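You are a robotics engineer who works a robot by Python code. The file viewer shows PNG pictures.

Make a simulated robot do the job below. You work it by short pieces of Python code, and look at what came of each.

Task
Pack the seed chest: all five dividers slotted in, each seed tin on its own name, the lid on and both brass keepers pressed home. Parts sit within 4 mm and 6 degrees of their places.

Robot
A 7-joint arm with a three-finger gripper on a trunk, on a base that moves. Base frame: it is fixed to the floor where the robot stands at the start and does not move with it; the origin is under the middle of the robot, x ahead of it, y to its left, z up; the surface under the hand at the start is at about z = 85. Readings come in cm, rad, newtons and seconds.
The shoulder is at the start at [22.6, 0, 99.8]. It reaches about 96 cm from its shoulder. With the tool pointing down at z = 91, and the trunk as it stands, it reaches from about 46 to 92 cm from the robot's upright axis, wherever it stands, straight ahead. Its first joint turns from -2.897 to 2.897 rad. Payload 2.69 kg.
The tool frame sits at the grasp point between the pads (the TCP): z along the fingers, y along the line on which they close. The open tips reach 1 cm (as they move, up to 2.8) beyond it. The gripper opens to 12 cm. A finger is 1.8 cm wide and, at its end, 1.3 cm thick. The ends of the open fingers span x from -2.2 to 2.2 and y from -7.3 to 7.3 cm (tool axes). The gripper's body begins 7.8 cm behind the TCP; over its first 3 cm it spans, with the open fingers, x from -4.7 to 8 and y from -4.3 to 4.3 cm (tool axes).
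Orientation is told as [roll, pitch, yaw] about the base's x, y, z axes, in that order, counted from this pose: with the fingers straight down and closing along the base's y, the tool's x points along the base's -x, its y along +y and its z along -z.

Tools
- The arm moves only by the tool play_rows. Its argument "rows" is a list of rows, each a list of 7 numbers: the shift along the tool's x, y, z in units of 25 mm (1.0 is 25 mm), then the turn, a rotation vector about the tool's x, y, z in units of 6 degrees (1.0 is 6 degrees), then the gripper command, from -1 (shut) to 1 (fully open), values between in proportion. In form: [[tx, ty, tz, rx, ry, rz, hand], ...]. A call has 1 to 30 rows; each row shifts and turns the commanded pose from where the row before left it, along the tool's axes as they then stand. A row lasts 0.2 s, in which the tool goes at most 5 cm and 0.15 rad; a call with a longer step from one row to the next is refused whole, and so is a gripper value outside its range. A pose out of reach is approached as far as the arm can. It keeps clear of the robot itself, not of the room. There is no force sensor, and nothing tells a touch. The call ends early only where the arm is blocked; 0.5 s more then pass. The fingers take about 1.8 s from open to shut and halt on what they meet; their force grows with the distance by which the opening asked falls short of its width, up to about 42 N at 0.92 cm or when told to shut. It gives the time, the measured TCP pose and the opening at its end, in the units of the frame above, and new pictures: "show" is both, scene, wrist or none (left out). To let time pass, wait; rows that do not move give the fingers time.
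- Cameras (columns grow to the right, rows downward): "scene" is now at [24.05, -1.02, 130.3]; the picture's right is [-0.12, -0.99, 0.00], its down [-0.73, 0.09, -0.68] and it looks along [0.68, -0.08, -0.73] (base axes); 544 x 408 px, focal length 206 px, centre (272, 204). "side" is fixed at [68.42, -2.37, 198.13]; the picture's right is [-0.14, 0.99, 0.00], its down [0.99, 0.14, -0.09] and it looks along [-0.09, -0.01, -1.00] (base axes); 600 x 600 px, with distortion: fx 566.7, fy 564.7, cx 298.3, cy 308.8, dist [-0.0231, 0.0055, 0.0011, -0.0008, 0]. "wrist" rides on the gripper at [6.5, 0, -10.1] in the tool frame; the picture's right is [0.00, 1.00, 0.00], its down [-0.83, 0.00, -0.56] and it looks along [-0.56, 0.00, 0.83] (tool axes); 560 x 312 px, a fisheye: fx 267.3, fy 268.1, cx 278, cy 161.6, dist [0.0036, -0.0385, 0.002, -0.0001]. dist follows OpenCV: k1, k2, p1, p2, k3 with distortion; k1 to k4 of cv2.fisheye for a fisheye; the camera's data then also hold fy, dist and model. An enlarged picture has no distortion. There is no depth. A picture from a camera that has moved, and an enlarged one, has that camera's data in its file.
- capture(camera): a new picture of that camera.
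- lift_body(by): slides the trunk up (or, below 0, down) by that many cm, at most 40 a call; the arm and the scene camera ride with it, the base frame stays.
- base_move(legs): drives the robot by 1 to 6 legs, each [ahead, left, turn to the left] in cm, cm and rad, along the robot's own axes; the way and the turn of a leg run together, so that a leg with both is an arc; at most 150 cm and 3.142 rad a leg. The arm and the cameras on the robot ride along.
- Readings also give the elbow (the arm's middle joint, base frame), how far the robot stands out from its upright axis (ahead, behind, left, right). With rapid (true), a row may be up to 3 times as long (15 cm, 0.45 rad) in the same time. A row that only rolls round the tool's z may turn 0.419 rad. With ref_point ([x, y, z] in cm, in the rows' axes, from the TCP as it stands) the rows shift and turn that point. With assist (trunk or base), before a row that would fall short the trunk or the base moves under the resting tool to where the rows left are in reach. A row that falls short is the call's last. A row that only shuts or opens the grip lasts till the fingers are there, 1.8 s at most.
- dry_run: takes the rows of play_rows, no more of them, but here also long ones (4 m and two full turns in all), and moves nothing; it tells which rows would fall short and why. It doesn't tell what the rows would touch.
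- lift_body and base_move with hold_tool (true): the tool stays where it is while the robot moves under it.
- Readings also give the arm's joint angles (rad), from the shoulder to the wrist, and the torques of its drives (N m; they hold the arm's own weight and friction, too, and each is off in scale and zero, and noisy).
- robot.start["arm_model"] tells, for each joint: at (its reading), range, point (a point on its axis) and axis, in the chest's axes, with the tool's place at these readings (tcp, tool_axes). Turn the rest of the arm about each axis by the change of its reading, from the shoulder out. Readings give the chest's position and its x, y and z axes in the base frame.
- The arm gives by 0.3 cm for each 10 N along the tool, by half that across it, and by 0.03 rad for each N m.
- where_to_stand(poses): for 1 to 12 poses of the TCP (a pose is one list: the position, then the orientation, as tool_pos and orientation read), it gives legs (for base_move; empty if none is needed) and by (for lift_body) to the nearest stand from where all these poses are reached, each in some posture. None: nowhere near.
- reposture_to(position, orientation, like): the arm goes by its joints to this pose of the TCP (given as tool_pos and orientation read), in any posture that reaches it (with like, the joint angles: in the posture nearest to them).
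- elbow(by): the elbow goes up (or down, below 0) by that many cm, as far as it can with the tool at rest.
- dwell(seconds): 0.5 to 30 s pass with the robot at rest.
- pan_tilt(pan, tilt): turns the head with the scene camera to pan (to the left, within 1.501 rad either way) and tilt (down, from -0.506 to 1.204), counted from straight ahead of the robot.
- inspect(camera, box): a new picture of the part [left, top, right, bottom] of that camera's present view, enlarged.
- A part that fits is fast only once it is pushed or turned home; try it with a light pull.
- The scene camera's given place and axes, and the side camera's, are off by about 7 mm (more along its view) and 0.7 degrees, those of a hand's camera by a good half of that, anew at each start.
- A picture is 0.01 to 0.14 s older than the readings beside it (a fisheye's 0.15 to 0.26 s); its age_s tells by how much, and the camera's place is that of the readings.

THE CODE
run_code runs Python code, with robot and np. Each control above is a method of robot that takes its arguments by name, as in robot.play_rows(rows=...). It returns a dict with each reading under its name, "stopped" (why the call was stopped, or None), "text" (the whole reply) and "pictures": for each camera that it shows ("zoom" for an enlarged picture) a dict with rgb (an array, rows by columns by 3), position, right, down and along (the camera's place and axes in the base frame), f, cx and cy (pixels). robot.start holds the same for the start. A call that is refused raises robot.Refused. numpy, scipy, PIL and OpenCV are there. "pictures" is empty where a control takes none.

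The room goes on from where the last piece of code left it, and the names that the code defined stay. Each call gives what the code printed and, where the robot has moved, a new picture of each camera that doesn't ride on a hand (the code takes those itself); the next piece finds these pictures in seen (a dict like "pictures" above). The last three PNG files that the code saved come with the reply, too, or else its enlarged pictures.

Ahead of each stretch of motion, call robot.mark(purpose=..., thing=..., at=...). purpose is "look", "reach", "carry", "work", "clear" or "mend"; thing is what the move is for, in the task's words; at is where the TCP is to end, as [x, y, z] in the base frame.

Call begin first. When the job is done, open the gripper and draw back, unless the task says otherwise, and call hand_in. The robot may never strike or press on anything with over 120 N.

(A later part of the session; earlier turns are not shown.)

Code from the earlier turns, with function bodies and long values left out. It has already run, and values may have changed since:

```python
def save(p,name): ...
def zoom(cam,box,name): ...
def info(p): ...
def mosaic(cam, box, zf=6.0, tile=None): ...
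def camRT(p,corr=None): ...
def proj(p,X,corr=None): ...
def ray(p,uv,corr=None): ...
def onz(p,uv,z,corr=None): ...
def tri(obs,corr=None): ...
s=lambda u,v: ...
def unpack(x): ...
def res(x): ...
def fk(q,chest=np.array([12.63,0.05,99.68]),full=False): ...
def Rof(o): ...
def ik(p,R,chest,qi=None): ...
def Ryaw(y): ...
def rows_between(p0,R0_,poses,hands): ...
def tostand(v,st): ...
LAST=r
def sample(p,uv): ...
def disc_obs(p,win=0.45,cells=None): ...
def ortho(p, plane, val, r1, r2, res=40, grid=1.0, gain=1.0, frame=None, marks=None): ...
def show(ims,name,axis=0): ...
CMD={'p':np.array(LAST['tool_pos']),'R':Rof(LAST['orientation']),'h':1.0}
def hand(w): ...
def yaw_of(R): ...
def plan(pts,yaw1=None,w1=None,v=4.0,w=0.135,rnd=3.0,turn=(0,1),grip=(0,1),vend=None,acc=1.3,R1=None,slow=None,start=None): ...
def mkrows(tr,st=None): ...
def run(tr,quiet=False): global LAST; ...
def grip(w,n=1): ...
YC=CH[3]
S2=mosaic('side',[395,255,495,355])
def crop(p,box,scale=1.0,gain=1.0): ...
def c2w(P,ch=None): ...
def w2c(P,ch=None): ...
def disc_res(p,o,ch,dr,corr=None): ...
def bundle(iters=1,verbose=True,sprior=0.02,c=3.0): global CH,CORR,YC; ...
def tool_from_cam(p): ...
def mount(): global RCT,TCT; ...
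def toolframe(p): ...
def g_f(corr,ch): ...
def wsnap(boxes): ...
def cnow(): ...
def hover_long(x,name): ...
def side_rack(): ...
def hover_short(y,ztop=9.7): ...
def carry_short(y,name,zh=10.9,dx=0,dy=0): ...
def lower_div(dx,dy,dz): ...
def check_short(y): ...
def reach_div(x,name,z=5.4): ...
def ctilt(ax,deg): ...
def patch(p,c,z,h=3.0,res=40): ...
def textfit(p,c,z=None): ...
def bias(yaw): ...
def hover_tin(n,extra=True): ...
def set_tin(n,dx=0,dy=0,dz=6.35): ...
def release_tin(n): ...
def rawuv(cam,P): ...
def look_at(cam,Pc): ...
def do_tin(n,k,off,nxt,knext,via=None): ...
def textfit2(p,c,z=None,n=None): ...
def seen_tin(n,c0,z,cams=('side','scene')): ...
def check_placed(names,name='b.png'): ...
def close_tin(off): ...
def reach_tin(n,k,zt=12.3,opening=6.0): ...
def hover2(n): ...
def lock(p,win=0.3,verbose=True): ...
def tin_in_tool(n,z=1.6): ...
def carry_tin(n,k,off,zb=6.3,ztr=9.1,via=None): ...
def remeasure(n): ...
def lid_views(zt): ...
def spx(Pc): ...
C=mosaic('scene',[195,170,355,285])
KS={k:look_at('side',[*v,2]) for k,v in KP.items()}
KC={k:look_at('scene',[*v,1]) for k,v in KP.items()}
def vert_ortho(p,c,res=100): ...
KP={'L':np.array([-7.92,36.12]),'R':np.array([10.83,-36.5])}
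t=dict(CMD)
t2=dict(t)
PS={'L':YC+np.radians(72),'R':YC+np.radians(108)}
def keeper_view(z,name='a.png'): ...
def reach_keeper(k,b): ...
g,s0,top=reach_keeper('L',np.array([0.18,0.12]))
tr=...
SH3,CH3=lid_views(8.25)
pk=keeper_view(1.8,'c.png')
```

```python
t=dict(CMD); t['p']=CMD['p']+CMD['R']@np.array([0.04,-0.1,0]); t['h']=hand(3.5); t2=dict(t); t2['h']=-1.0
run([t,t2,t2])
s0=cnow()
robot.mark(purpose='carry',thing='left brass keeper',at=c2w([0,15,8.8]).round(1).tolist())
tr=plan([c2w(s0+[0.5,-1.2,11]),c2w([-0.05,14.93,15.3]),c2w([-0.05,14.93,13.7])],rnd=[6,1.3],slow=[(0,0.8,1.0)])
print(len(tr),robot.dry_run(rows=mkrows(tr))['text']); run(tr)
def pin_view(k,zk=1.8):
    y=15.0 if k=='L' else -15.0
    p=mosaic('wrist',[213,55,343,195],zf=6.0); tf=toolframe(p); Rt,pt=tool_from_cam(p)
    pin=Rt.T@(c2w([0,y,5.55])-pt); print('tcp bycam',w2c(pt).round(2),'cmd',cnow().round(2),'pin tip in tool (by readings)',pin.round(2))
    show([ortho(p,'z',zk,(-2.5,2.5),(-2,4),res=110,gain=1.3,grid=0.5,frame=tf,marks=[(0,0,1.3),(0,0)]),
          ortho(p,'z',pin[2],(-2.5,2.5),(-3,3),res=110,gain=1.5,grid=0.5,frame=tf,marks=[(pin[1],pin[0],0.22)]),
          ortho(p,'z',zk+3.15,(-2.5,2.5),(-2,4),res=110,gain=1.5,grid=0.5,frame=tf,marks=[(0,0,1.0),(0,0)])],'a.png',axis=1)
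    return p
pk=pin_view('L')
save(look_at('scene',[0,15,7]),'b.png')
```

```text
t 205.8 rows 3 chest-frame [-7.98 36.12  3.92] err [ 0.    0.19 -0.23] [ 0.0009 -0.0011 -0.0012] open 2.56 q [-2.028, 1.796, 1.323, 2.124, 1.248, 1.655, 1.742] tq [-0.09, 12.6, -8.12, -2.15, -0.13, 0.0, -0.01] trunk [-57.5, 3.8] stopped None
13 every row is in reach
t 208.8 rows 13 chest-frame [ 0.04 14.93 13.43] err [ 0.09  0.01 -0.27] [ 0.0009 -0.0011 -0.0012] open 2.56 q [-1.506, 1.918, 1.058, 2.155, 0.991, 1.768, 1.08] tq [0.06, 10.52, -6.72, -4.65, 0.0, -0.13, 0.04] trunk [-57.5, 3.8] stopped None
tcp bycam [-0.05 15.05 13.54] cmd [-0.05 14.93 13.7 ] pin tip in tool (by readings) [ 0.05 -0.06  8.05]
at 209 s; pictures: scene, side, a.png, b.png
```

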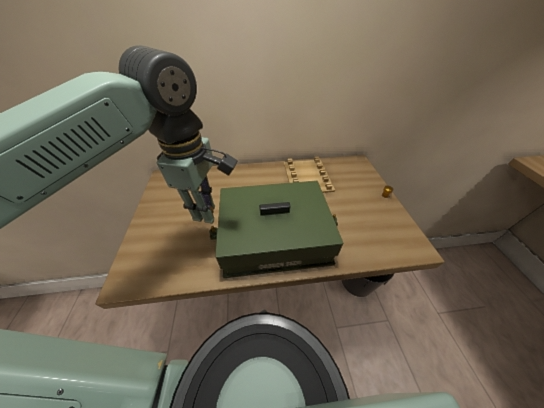

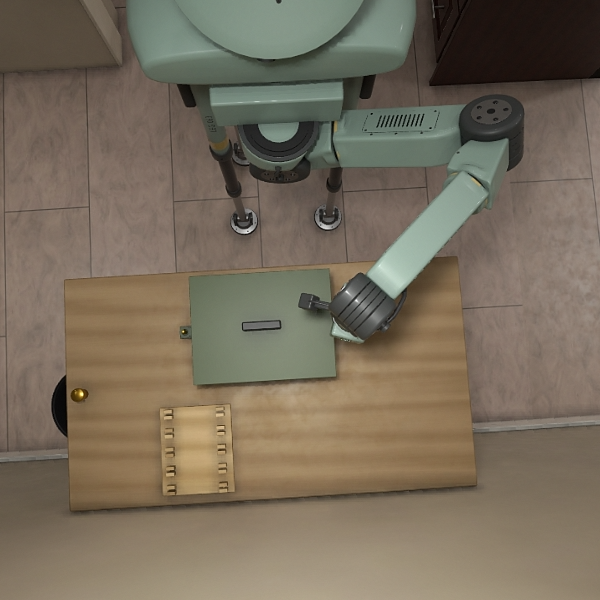

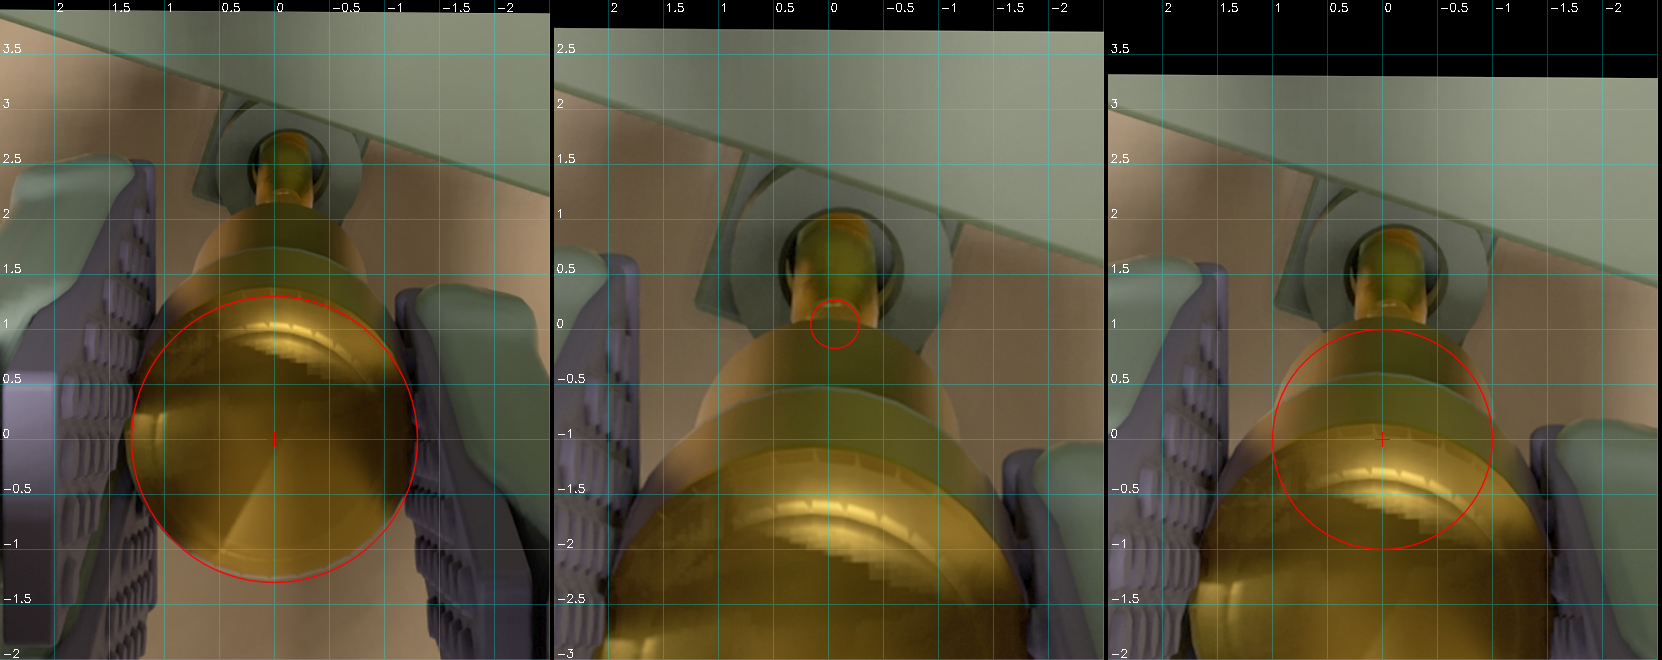

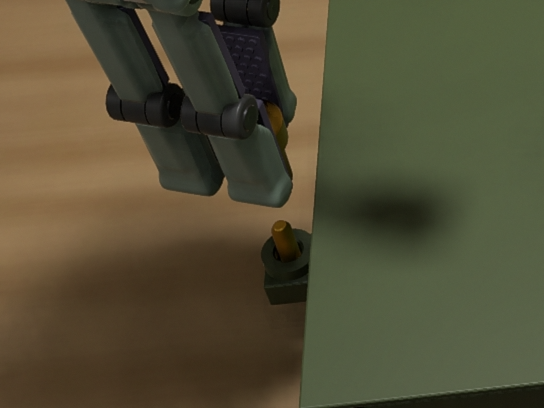

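```python
b=CMD['p']+CMD['R']@np.array([-0.04,-0.08,0])
run(plan([b+[0,0,-0.5],b+[0,0,-2.55]],v=1.0,rnd=0.3,acc=0.8))
def pin_view2(k):
    y=15.0 if k=='L' else -15.0
    p=mosaic('wrist',[198,45,358,195],zf=6.0); tf=toolframe(p); Rt,pt=tool_from_cam(p)
    pin=Rt.T@(c2w([0,y,5.55])-pt); print('tcp bycam',w2c(pt).round(2),'cmd',cnow().round(2),'pin tip in tool (by readings)',pin.round(2))
    return p
pk2=pin_view2('L')
show([np.concatenate([ortho(p,'z',z,(12,17.5),(-2.5,2.5),res=100,gain=1.5,grid=0.5,marks=[(15,0,1.08)]) for z in (3.6,8.25)],1) for p in (pk,pk2)],'a.png')
```

```text
t 209.9 rows 4 chest-frame [ 0.07 14.83 11.02] err [ 0.06 -0.11 -0.14] [ 0.0009 -0.0011 -0.0012] open 2.56 q [-1.508, 1.887, 1.107, 2.197, 1.038, 1.731, 1.07] tq [-0.52, 10.68, -7.41, -4.13, -0.01, -0.04, 0.03] trunk [-57.5, 3.8] stopped None
tcp bycam [ 0.12 14.88 11.03] cmd [ 0.04 14.94 11.17] pin tip in tool (by readings) [-0.08  0.16  5.52]
at 210 s; pictures: scene, side, a.png
```

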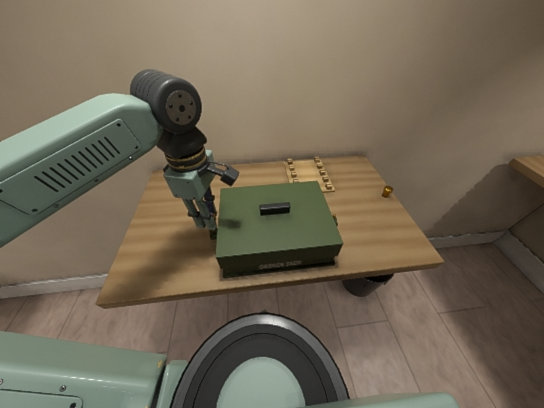

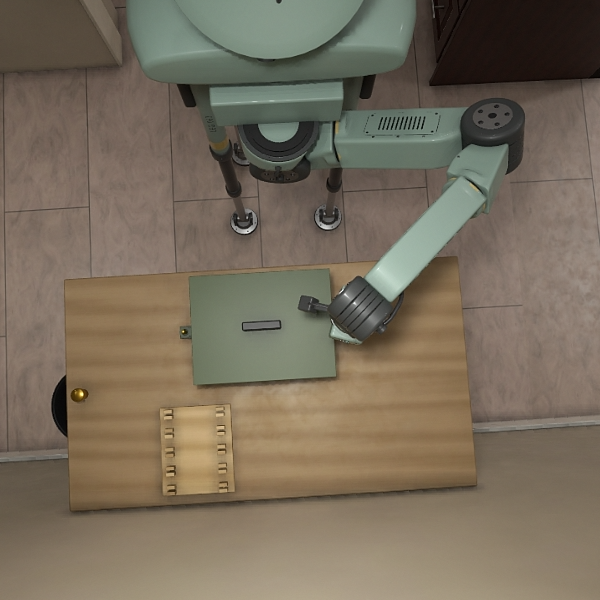

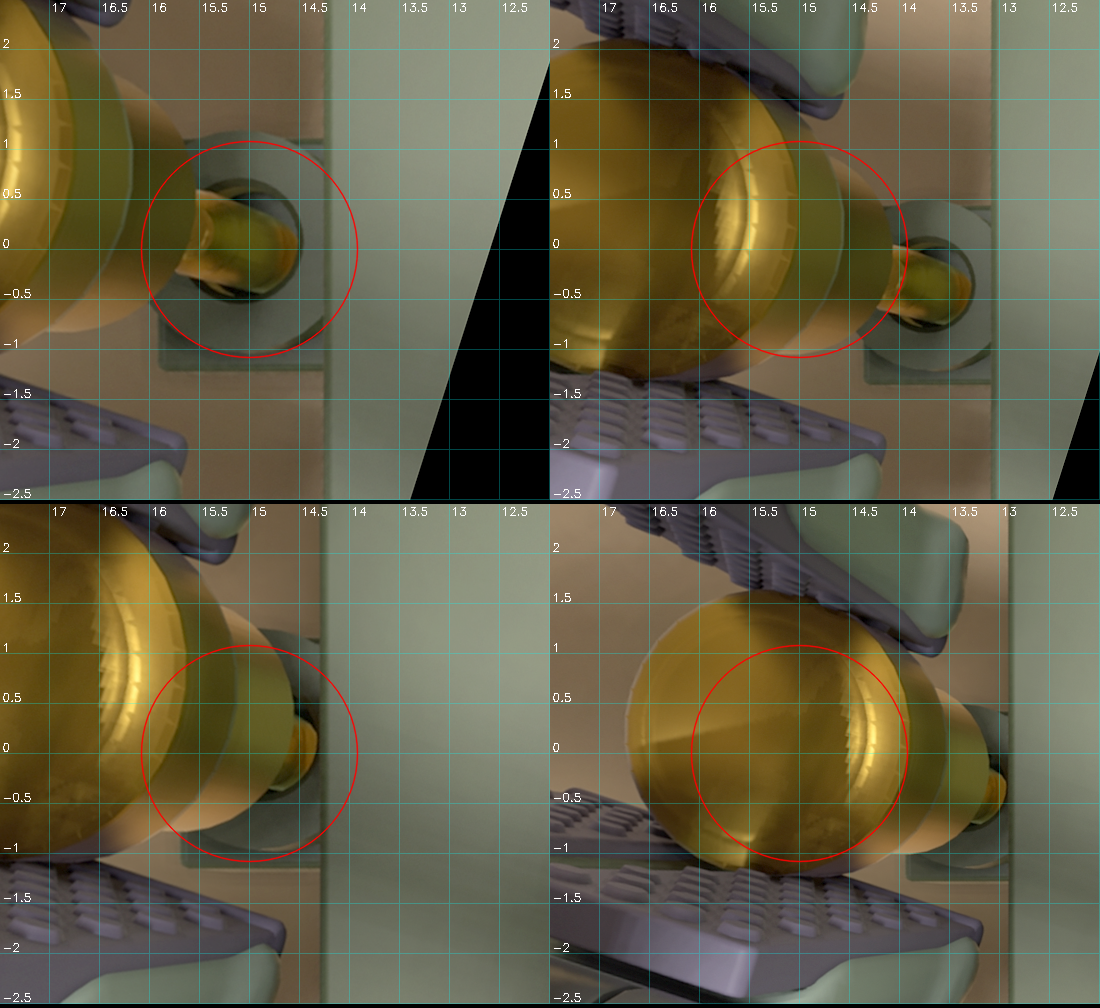

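```python
robot.mark(purpose='work',thing='left brass keeper',at=c2w(cnow()+[0,0,-2.4]).round(1).tolist())
ZH=cnow()[2]
run(plan([CMD['p']+[0,0,-2.5]],v=0.45,acc=0.6))
def keeper_state(k,name='a.png'):
    y=15.0 if k=='L' else -15.0
    p=mosaic('wrist',[198,45,358,195],zf=6.0); tf=toolframe(p); Rt,pt=tool_from_cam(p)
    print('tcp bycam',w2c(pt).round(2),'reading',w2c(LAST['tool_pos']).round(2),'cmd',cnow().round(2))
    c=look_at('scene',[0,y,6])
    show([ortho(p,'z',1.8,(-2.5,2.5),(-2,4),res=100,gain=1.3,grid=0.5,frame=tf,marks=[(0.04,0.05,1.3),(0,0)]),ortho(c,'x',0,(y-4,y+4),(0,10),res=60,gain=1.7,grid=0.5)],name,axis=1)
    return p
pk3=keeper_state('L')
```

```text
t 211.3 rows 6 chest-frame [-0.   15.02  8.72] err [-0.05  0.06  0.04] [ 0.0046 -0.0035  0.0008] open 2.56 q [-1.51, 1.861, 1.148, 2.234, 1.084, 1.703, 1.059] tq [0.8, 9.71, -4.67, -1.63, -0.36, -0.61, -0.05] trunk [-57.5, 3.8] stopped None
tcp bycam [-0.   14.91  8.99] reading [-0.   15.02  8.72] cmd [ 0.04 14.94  8.68]
at 211 s; pictures: scene, side, a.png
```

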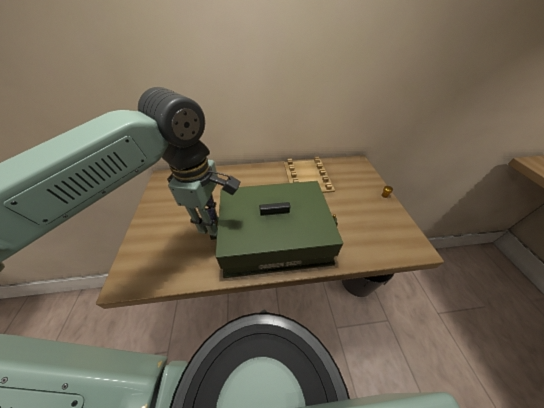

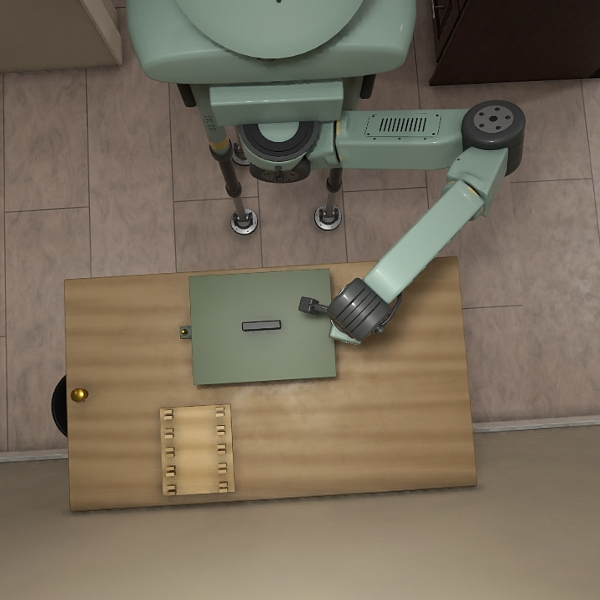

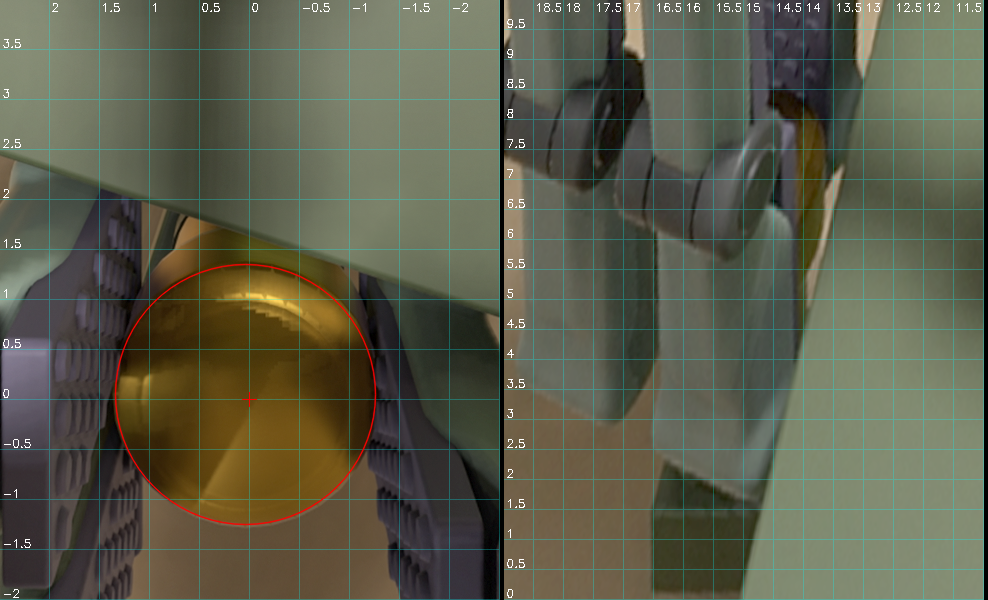

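```python
run(plan([CMD['p']+[0,0,-1.05]],v=0.35,acc=0.6)+[dict(CMD,p=CMD['p']+[0,0,-1.05])])
pk4=keeper_state('L')
```

```text
t 212.4 rows 5 chest-frame [ 0.06 15.04  8.52] err [0.01 0.1  0.89] [-0.0009 -0.008   0.0018] open 2.53 q [-1.51, 1.854, 1.157, 2.238, 1.091, 1.696, 1.059] tq [0.9, 7.36, 0.81, 1.72, -0.26, -0.61, 0.02] trunk [-57.5, 3.8] stopped None
tcp bycam [ 0.04 14.82  8.63] reading [ 0.06 15.04  8.52] cmd [ 0.04 14.94  7.64]
at 212 s; pictures: scene, side, a.png
```

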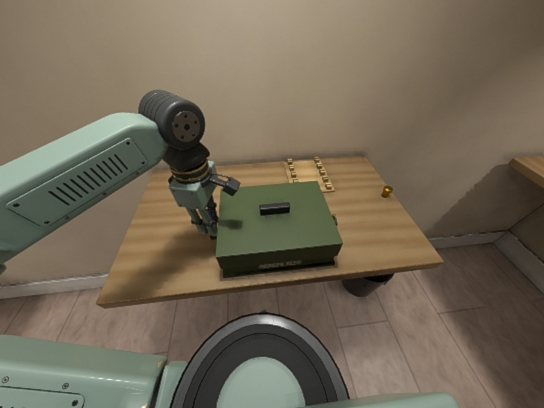

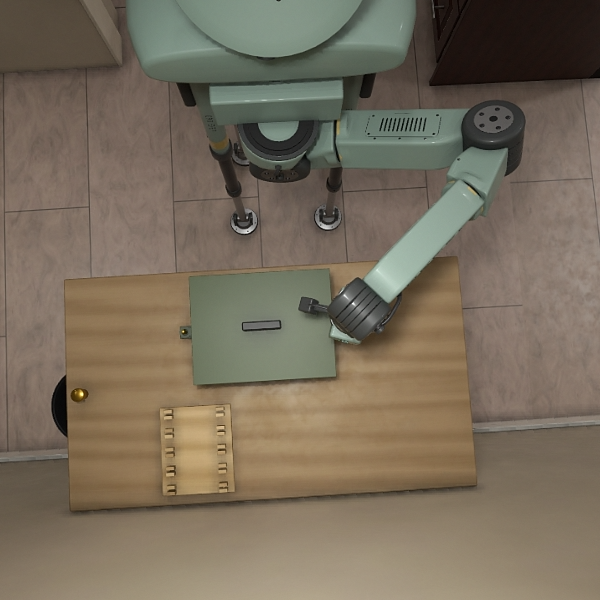

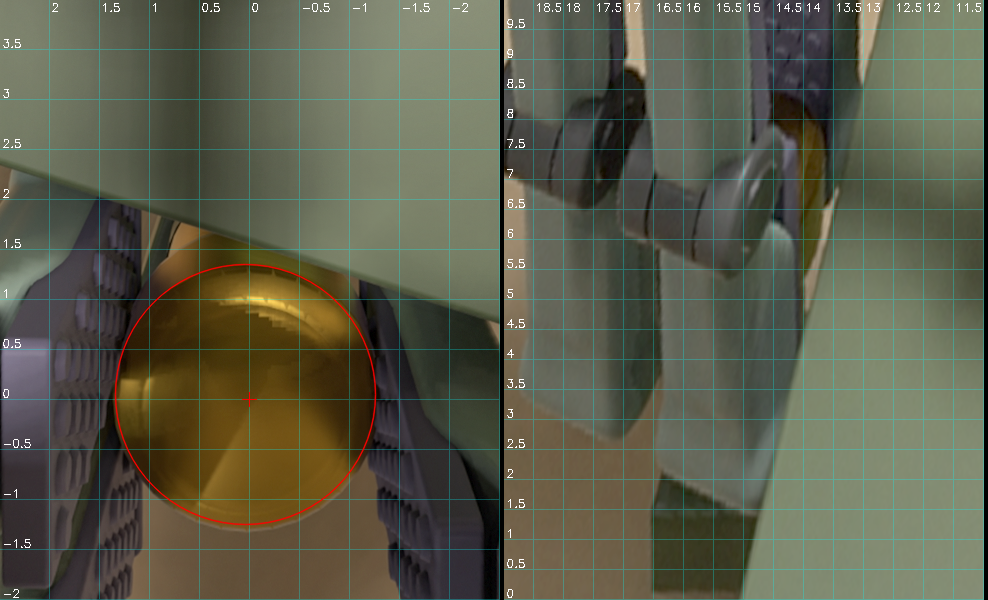

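```python
s=cnow()
run(plan([c2w([s[0],s[1],9.05])],v=0.5,acc=0.6)+[dict(CMD,p=c2w([s[0],s[1],9.05]))])
pk5=keeper_state('L')
```

```text
t 213.5 rows 5 chest-frame [ 0.08 15.05  8.52] err [ 0.02  0.11 -0.53] [-0.0013 -0.0029  0.0008] open 2.53 q [-1.513, 1.855, 1.15, 2.239, 1.087, 1.7, 1.059] tq [0.12, 11.38, -8.64, -4.52, 0.08, 0.01, 0.0] trunk [-57.5, 3.8] stopped None
tcp bycam [ 0.05 14.82  8.63] reading [ 0.08 15.05  8.52] cmd [ 0.04 14.94  9.05]
at 214 s; pictures: scene, side, a.png
```

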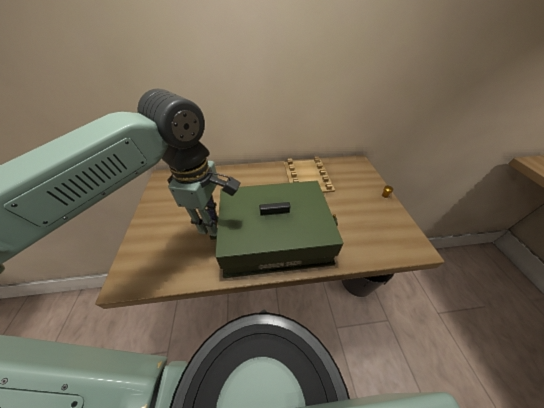

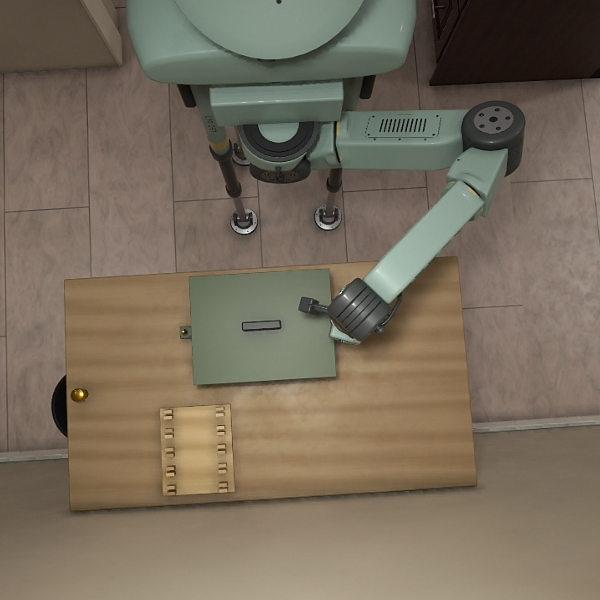

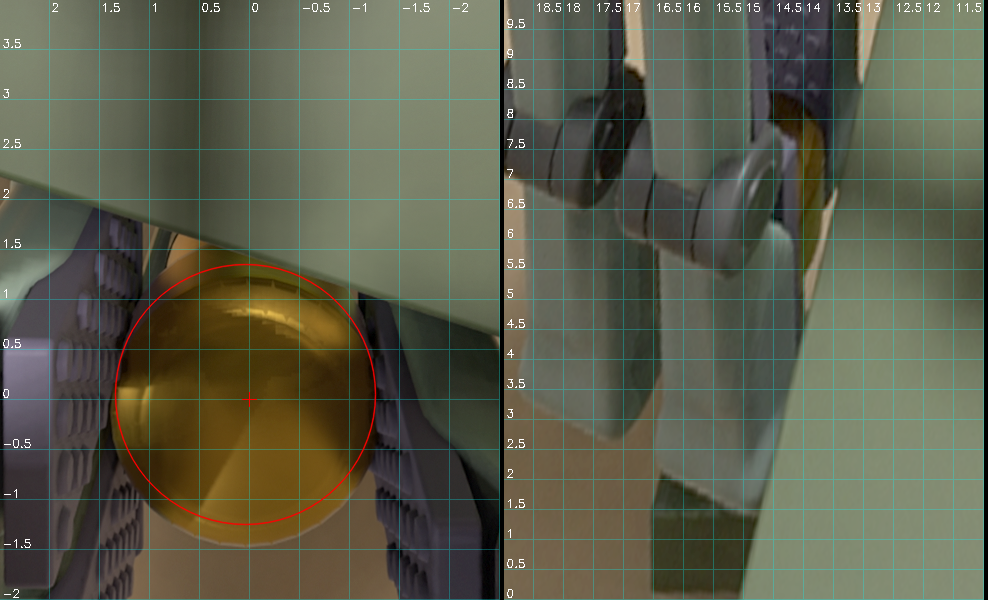

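```python
s=cnow()
robot.mark(purpose='clear',thing='left brass keeper',at=c2w([s[0],s[1],15.5]).round(1).tolist())
t=dict(CMD,p=c2w([s[0],s[1]+0.04,8.75])); t2=dict(t,h=hand(3.15))
run([t,t2]+plan([c2w([s[0],s[1]+0.1,15.5])],v=2.5,start=t2),quiet=False)
c=look_at('scene',[0,15,6])
def vert2(p,c,z0,z1,res=110,marks=None):
    cam=w2c(camRT(p)[1]); d=np.r_[np.array(c)-cam[:2],0]; d/=np.linalg.norm(d); l=np.array([-d[1],d[0],0])
    return ortho(p,'x',0,(-2.5,2.5),(z0,z1),res=res,gain=1.7,grid=0.5,frame=lambda P:c2w(np.r_[c,0]+P[...,1:2]*l+P[...,2:3]*np.array([0,0,1.])),marks=marks)
show([vert2(c,[0,15.],0.5,9),vert2(CH3,[0,15.],0.5,9)],'a.png',axis=1); save(c,'b.png')
cam=w2c(camRT(c)[1]); print(cam)
```

```text
t 215.6 rows 7 chest-frame [ 0.03 15.1  15.17] err [-0.02  0.06 -0.33] [-0.0024  0.0053  0.0008] open 3.18 q [-1.499, 1.937, 1.035, 2.117, 0.965, 1.794, 1.089] tq [-0.03, 11.17, -6.79, -4.05, -0.08, -0.06, -0.04] trunk [-57.5, 3.8] stopped None
[-31.06574701   4.37963831  45.17549702]
at 216 s; pictures: scene, side, a.png, b.png
```

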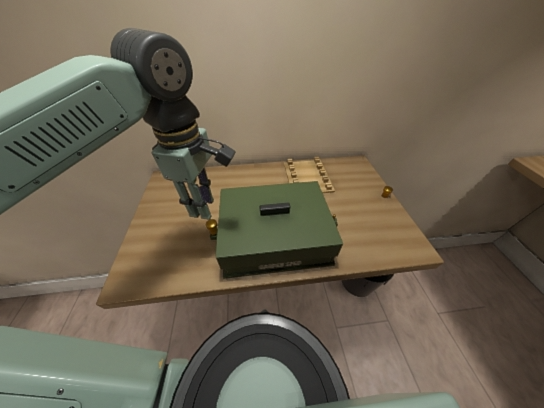

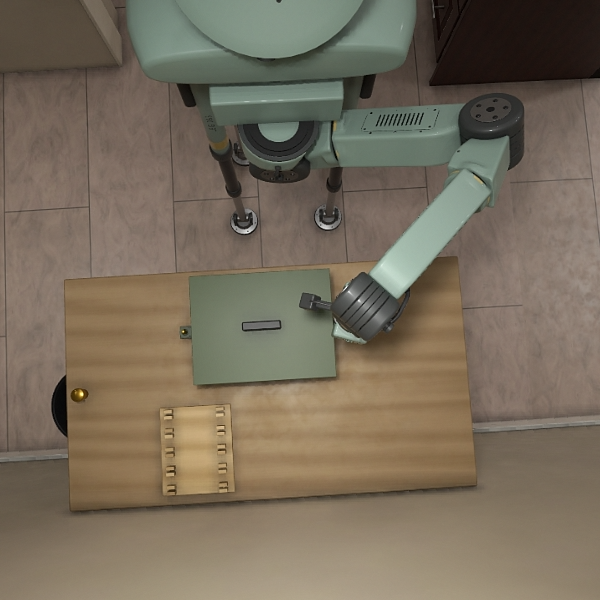

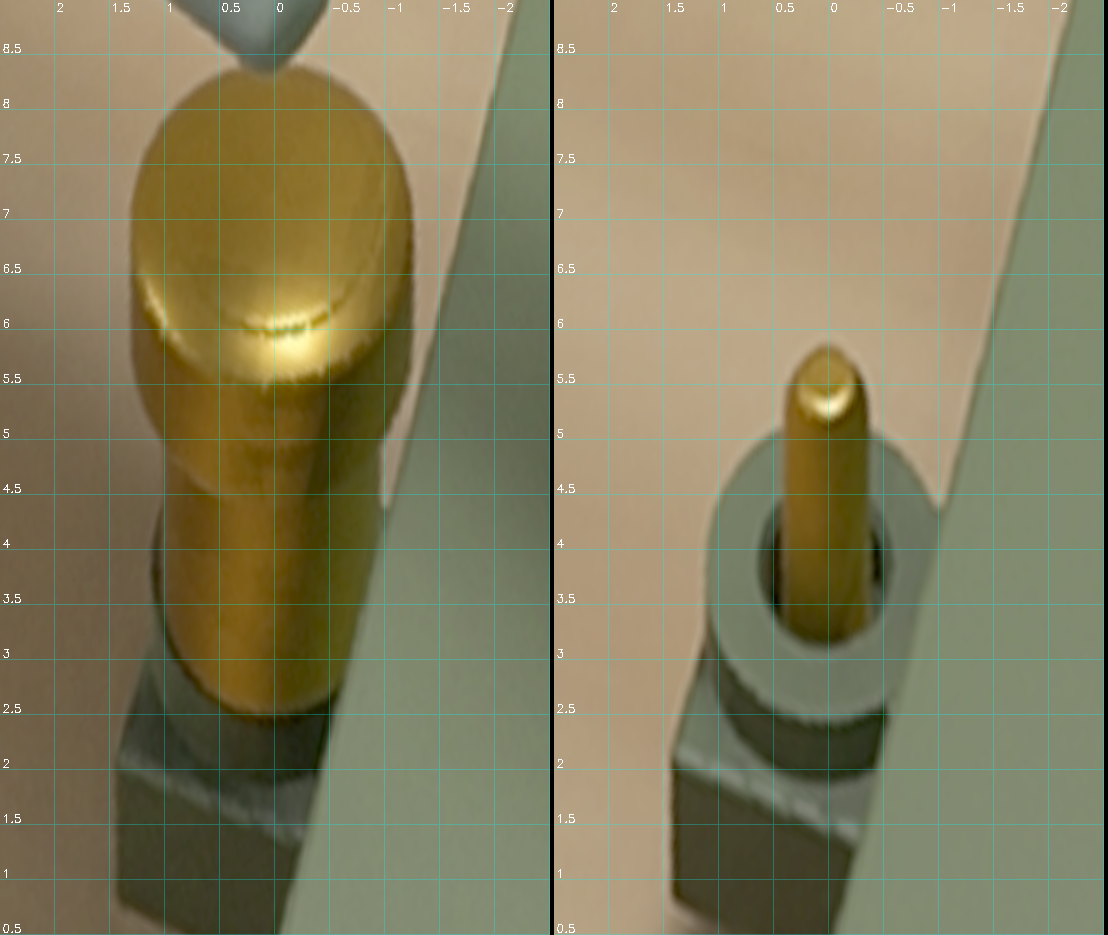

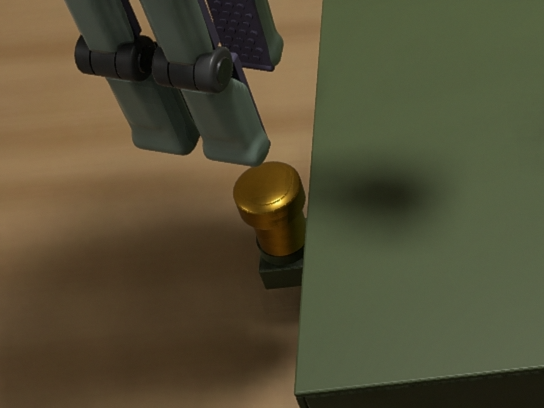

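```python
p=look_at('side',[*KP['R'],2]); show([ortho(q,'z',2.0,(-39,-34),(8.3,13.3),res=60,marks=[(-36.5,10.83,1.3)]) for q in (KS['R'],p)],'b.png',axis=1)
a_=patch(KS['R'],KP['R'],2.0)[0]; b_=patch(p,KP['R'],2.0)[0]; cc=np.corrcoef(a_.mean(-1).ravel(),b_.mean(-1).ravel())[0,1]; print('same place',cc); assert cc>0.85
g,s0,top=reach_keeper('R',np.array([-0.07,-0.3]))
tr=plan([c2w([6.5,-16,15.9]),c2w([g[0],g[1],13.0]),c2w(g)],rnd=[5,5.0],slow=[(-2.5,0,1.2)],yaw1=PS['R'],turn=(2,-6),w1=4.4,grip=(5,20),R1=Ryaw(PS['R']))
d=robot.dry_run(rows=mkrows(tr))['text']; print(len(tr),d); assert 'every row' in d
run(tr)
pk=keeper_view(1.8); print(w2c(tool_from_cam(pk)[1]))
```

```text
same place 0.9994025499832101
20 every row is in reach
t 220.1 rows 20 chest-frame [ 10.79 -36.06   3.95] err [-0.13  0.11 -0.2 ] [-0.0009 -0.0005  0.0005] open 4.45 q [0.082, 1.885, 1.62, 1.332, 1.255, 1.597, -0.161] tq [0.13, 18.87, -8.65, -2.74, -0.05, -0.02, 0.04] trunk [-57.5, 3.8] stopped None
[ 10.89314628 -36.23554665   4.05432958]
at 220 s; pictures: scene, side, b.png, a.png
```

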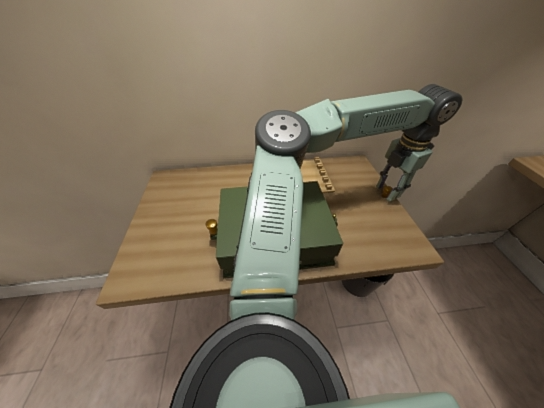

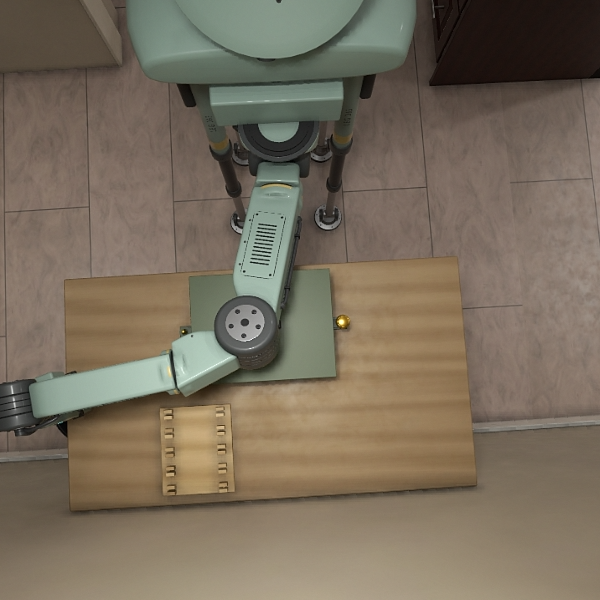

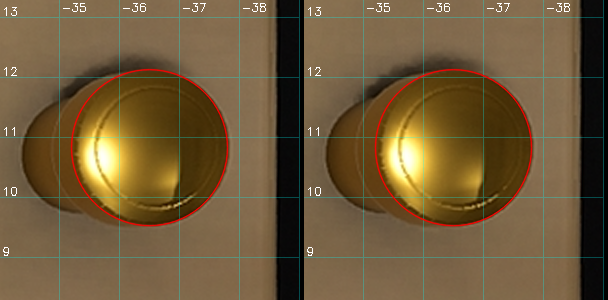

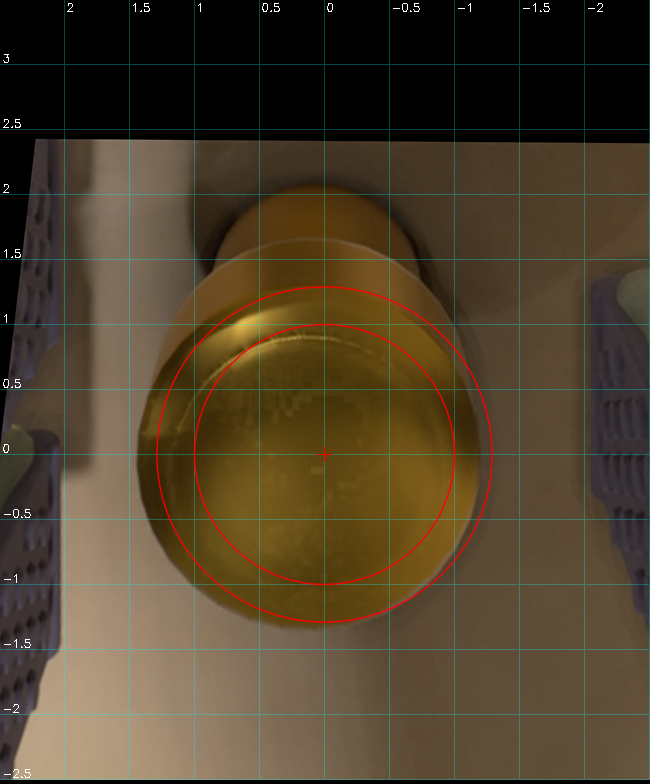

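```python
t=dict(CMD); t['p']=CMD['p']+CMD['R']@np.array([-0.05,0.09,0]); t['h']=hand(3.5); t2=dict(t); t2['h']=-1.0
run([t,t2,t2])
s0=cnow()
robot.mark(purpose='carry',thing='right brass keeper',at=c2w([0,-15,8.8]).round(1).tolist())
tr=plan([c2w(s0+[-0.6,1.2,11]),c2w([0.02,-14.92,15.3]),c2w([0.02,-14.92,13.9])],rnd=[6,1.2],slow=[(0,0.8,1.0)])
d=robot.dry_run(rows=mkrows(tr))['text']; print(len(tr),d); assert 'every row' in d
run(tr)
pk=pin_view('R')
```

```text
t 221.2 rows 3 chest-frame [ 10.75 -36.05   3.93] err [-0.08  0.12 -0.22] [-0.0026 -0.0015  0.0005] open 2.56 q [0.08, 1.885, 1.618, 1.335, 1.255, 1.597, -0.162] tq [-0.06, 18.86, -8.65, -2.46, -0.08, -0.06, 0.0] trunk [-57.5, 3.8] stopped None
14 every row is in reach
t 224.3 rows 14 chest-frame [  0.16 -14.94  13.75] err [ 0.15  0.01 -0.15] [-0.0009 -0.0005  0.0005] open 2.56 q [-0.578, 1.958, 1.15, 2.025, 1.031, 1.744, -0.33] tq [0.0, 11.67, -7.75, -4.31, -0.04, -0.12, 0.04] trunk [-57.5, 3.8] stopped None
tcp bycam [ -0.05 -14.96  13.69] cmd [  0.02 -14.92  13.9 ] pin tip in tool (by readings) [ 0.04 -0.04  8.2 ]
at 224 s; pictures: scene, side, a.png
```

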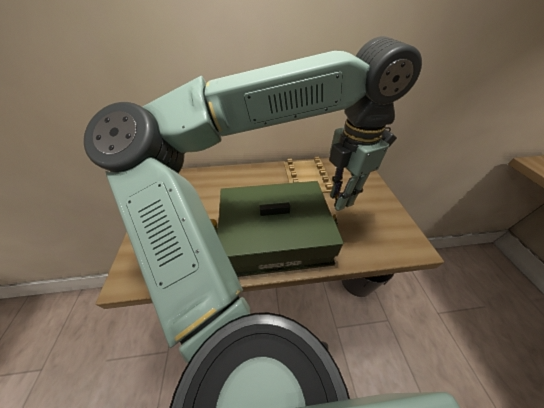

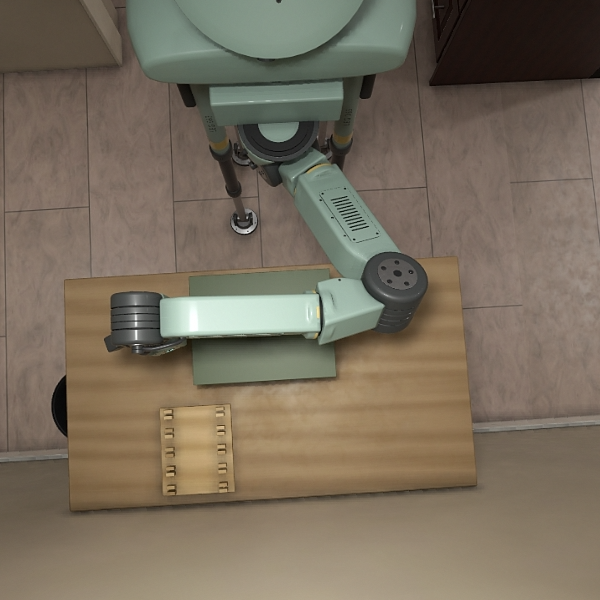

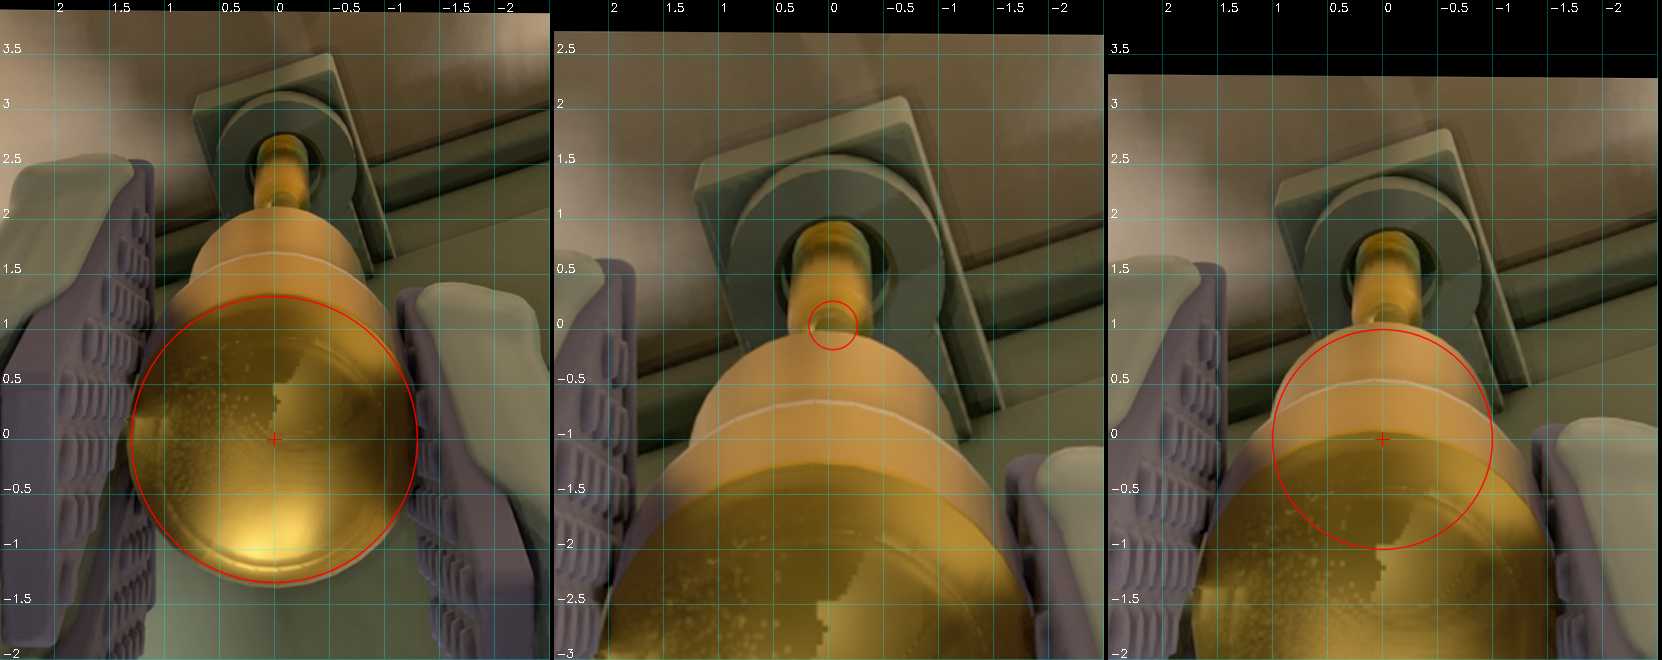

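```python
b=CMD['p']+CMD['R']@np.array([-0.05,-0.04,0])
run(plan([b+[0,0,-0.5],b+[0,0,-2.72]],v=1.0,rnd=0.3,acc=0.8))
pk2=pin_view2('R')
show([ortho(p,'z',3.7,(-17.5,-12.5),(-2.5,2.5),res=120,gain=1.5,grid=0.5,marks=[(-15,0,1.08)]) for p in (pk,pk2)],'a.png',axis=1)
```

```text
t 225.4 rows 4 chest-frame [ -0.   -14.77  10.93] err [-0.06  0.08 -0.27] [-0.0009 -0.0005  0.0005] open 2.56 q [-0.583, 1.929, 1.196, 2.072, 1.075, 1.702, -0.342] tq [0.11, 11.79, -7.98, -3.58, -0.01, -0.17, -0.05] trunk [-57.5, 3.8] stopped None
tcp bycam [  0.   -14.87  11.01] cmd [  0.04 -14.86  11.2 ] pin tip in tool (by readings) [0.12 0.04 5.5 ]
at 225 s; pictures: scene, side, a.png
```

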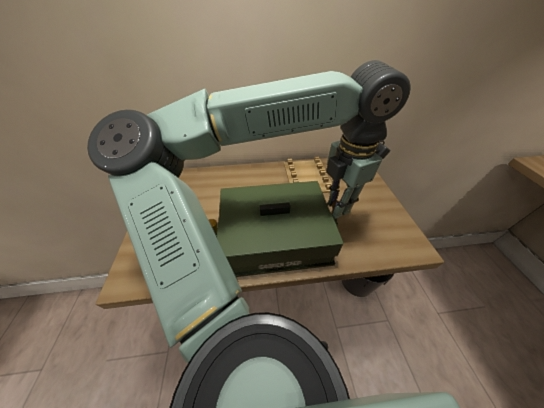

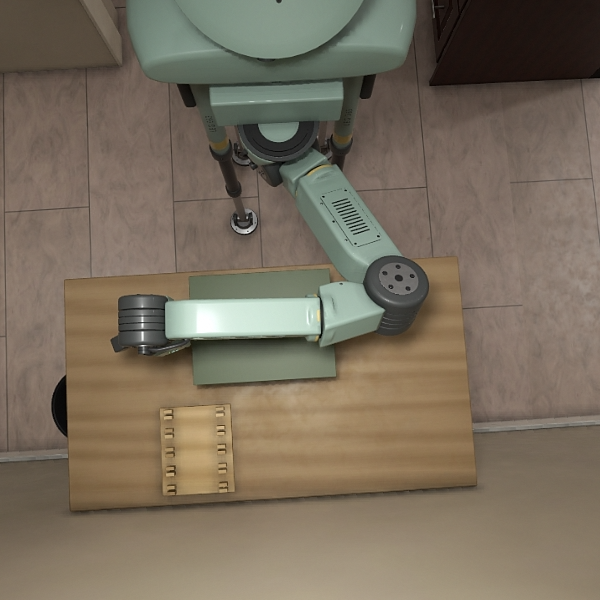

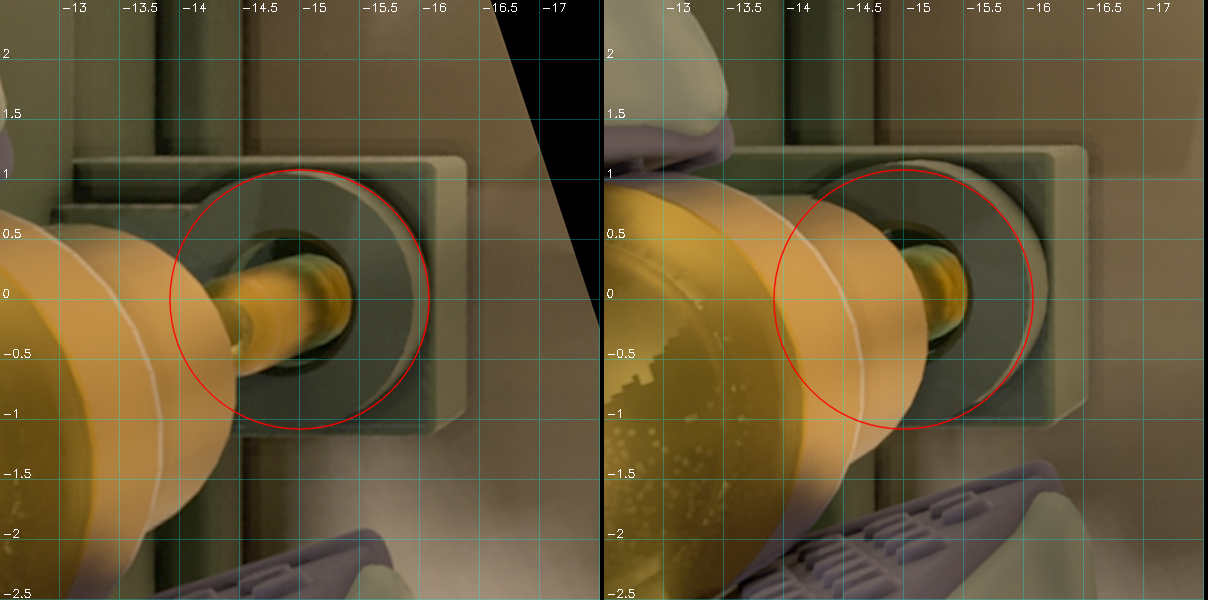

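```python
robot.mark(purpose='work',thing='right brass keeper',at=c2w(cnow()+[0,-0.1,-2.4]).round(1).tolist())
b=cnow()+[0.04,-0.11,0]
run(plan([c2w(b+[0,0,-0.15]),c2w(b+[0,0,-2.5])],v=0.45,acc=0.6,rnd=0.08))
pk3=keeper_state('R')
```

```text
t 226.8 rows 6 chest-frame [  0.07 -14.83   8.81] err [-0.04  0.14  0.11] [0.0017 0.001  0.0015] open 2.56 q [-0.583, 1.904, 1.237, 2.105, 1.112, 1.67, -0.351] tq [0.43, 10.27, -5.72, -2.86, 0.61, -1.29, -0.03] trunk [-57.5, 3.8] stopped None
tcp bycam [  0.04 -14.84   8.81] reading [  0.07 -14.83   8.81] cmd [  0.08 -14.97   8.7 ]
at 227 s; pictures: scene, side, a.png
```

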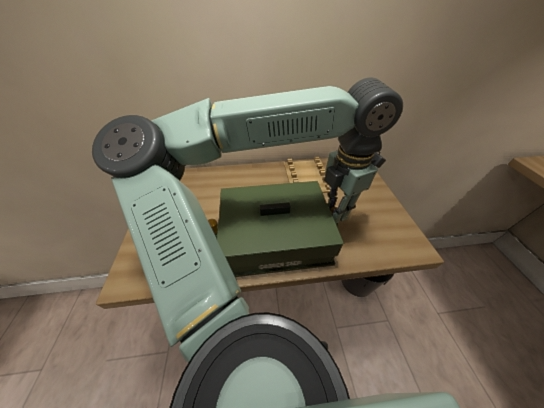

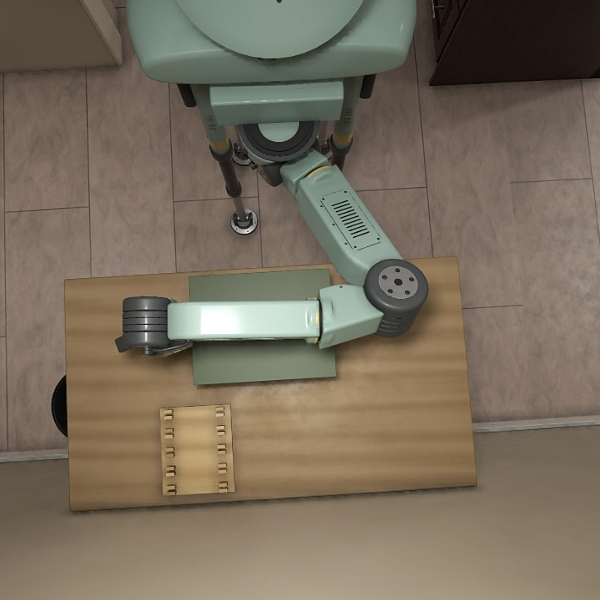

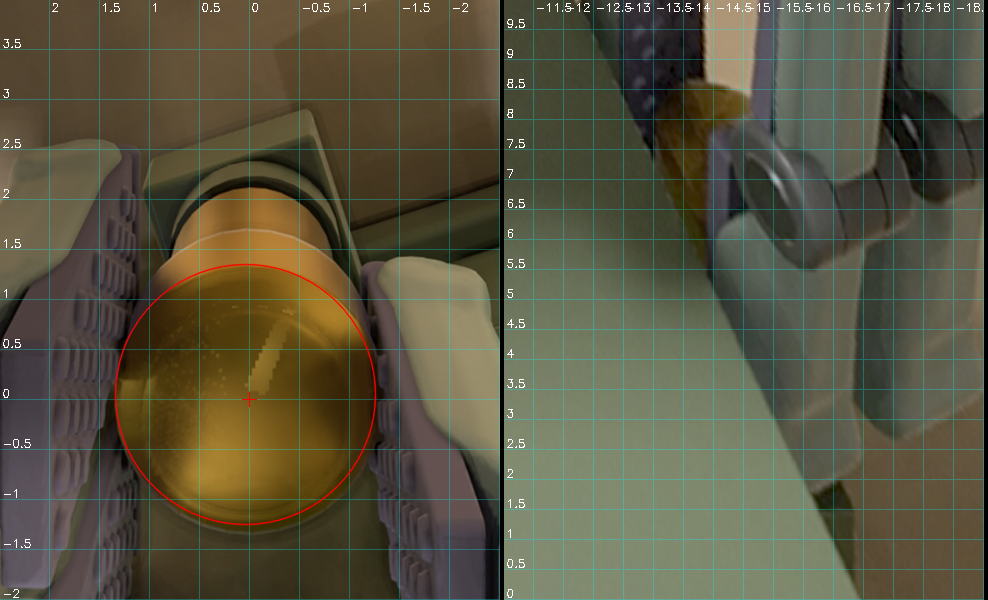

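```python
pp=CMD['p']+[0,0,-1.0]
run(plan([pp],v=0.35,acc=0.6)+[dict(CMD,p=pp)])
pk4=keeper_state('R','b.png')
s=cnow()
run(plan([c2w([s[0],s[1],9.15])],v=0.5,acc=0.6)+[dict(CMD,p=c2w([s[0],s[1],9.15]))])
pk5=keeper_state('R')
```

```text
t 227.7 rows 4 chest-frame [  0.06 -14.73   8.66] err [-0.08  0.24  0.96] [-0.006  -0.0057 -0.0005] open 2.56 q [-0.586, 1.901, 1.241, 2.112, 1.121, 1.663, -0.351] tq [1.46, 7.15, 0.16, 0.63, 0.28, -1.74, -0.06] trunk [-57.5, 3.8] stopped None
tcp bycam [ -0.04 -14.79   8.71] reading [  0.06 -14.73   8.66] cmd [  0.08 -14.97   7.7 ]
t 228.8 rows 5 chest-frame [  0.07 -14.74   8.66] err [-0.06  0.23 -0.49] [ 0.0014 -0.0004  0.0015] open 2.54 q [-0.585, 1.906, 1.237, 2.108, 1.112, 1.67, -0.353] tq [1.59, 13.26, -10.63, -6.26, 0.48, -1.48, -0.03] trunk [-57.5, 3.8] stopped None
tcp bycam [  0.01 -14.79   8.72] reading [  0.07 -14.74   8.66] cmd [  0.08 -14.97   9.15]
at 229 s; pictures: scene, side, b.png, a.png
```

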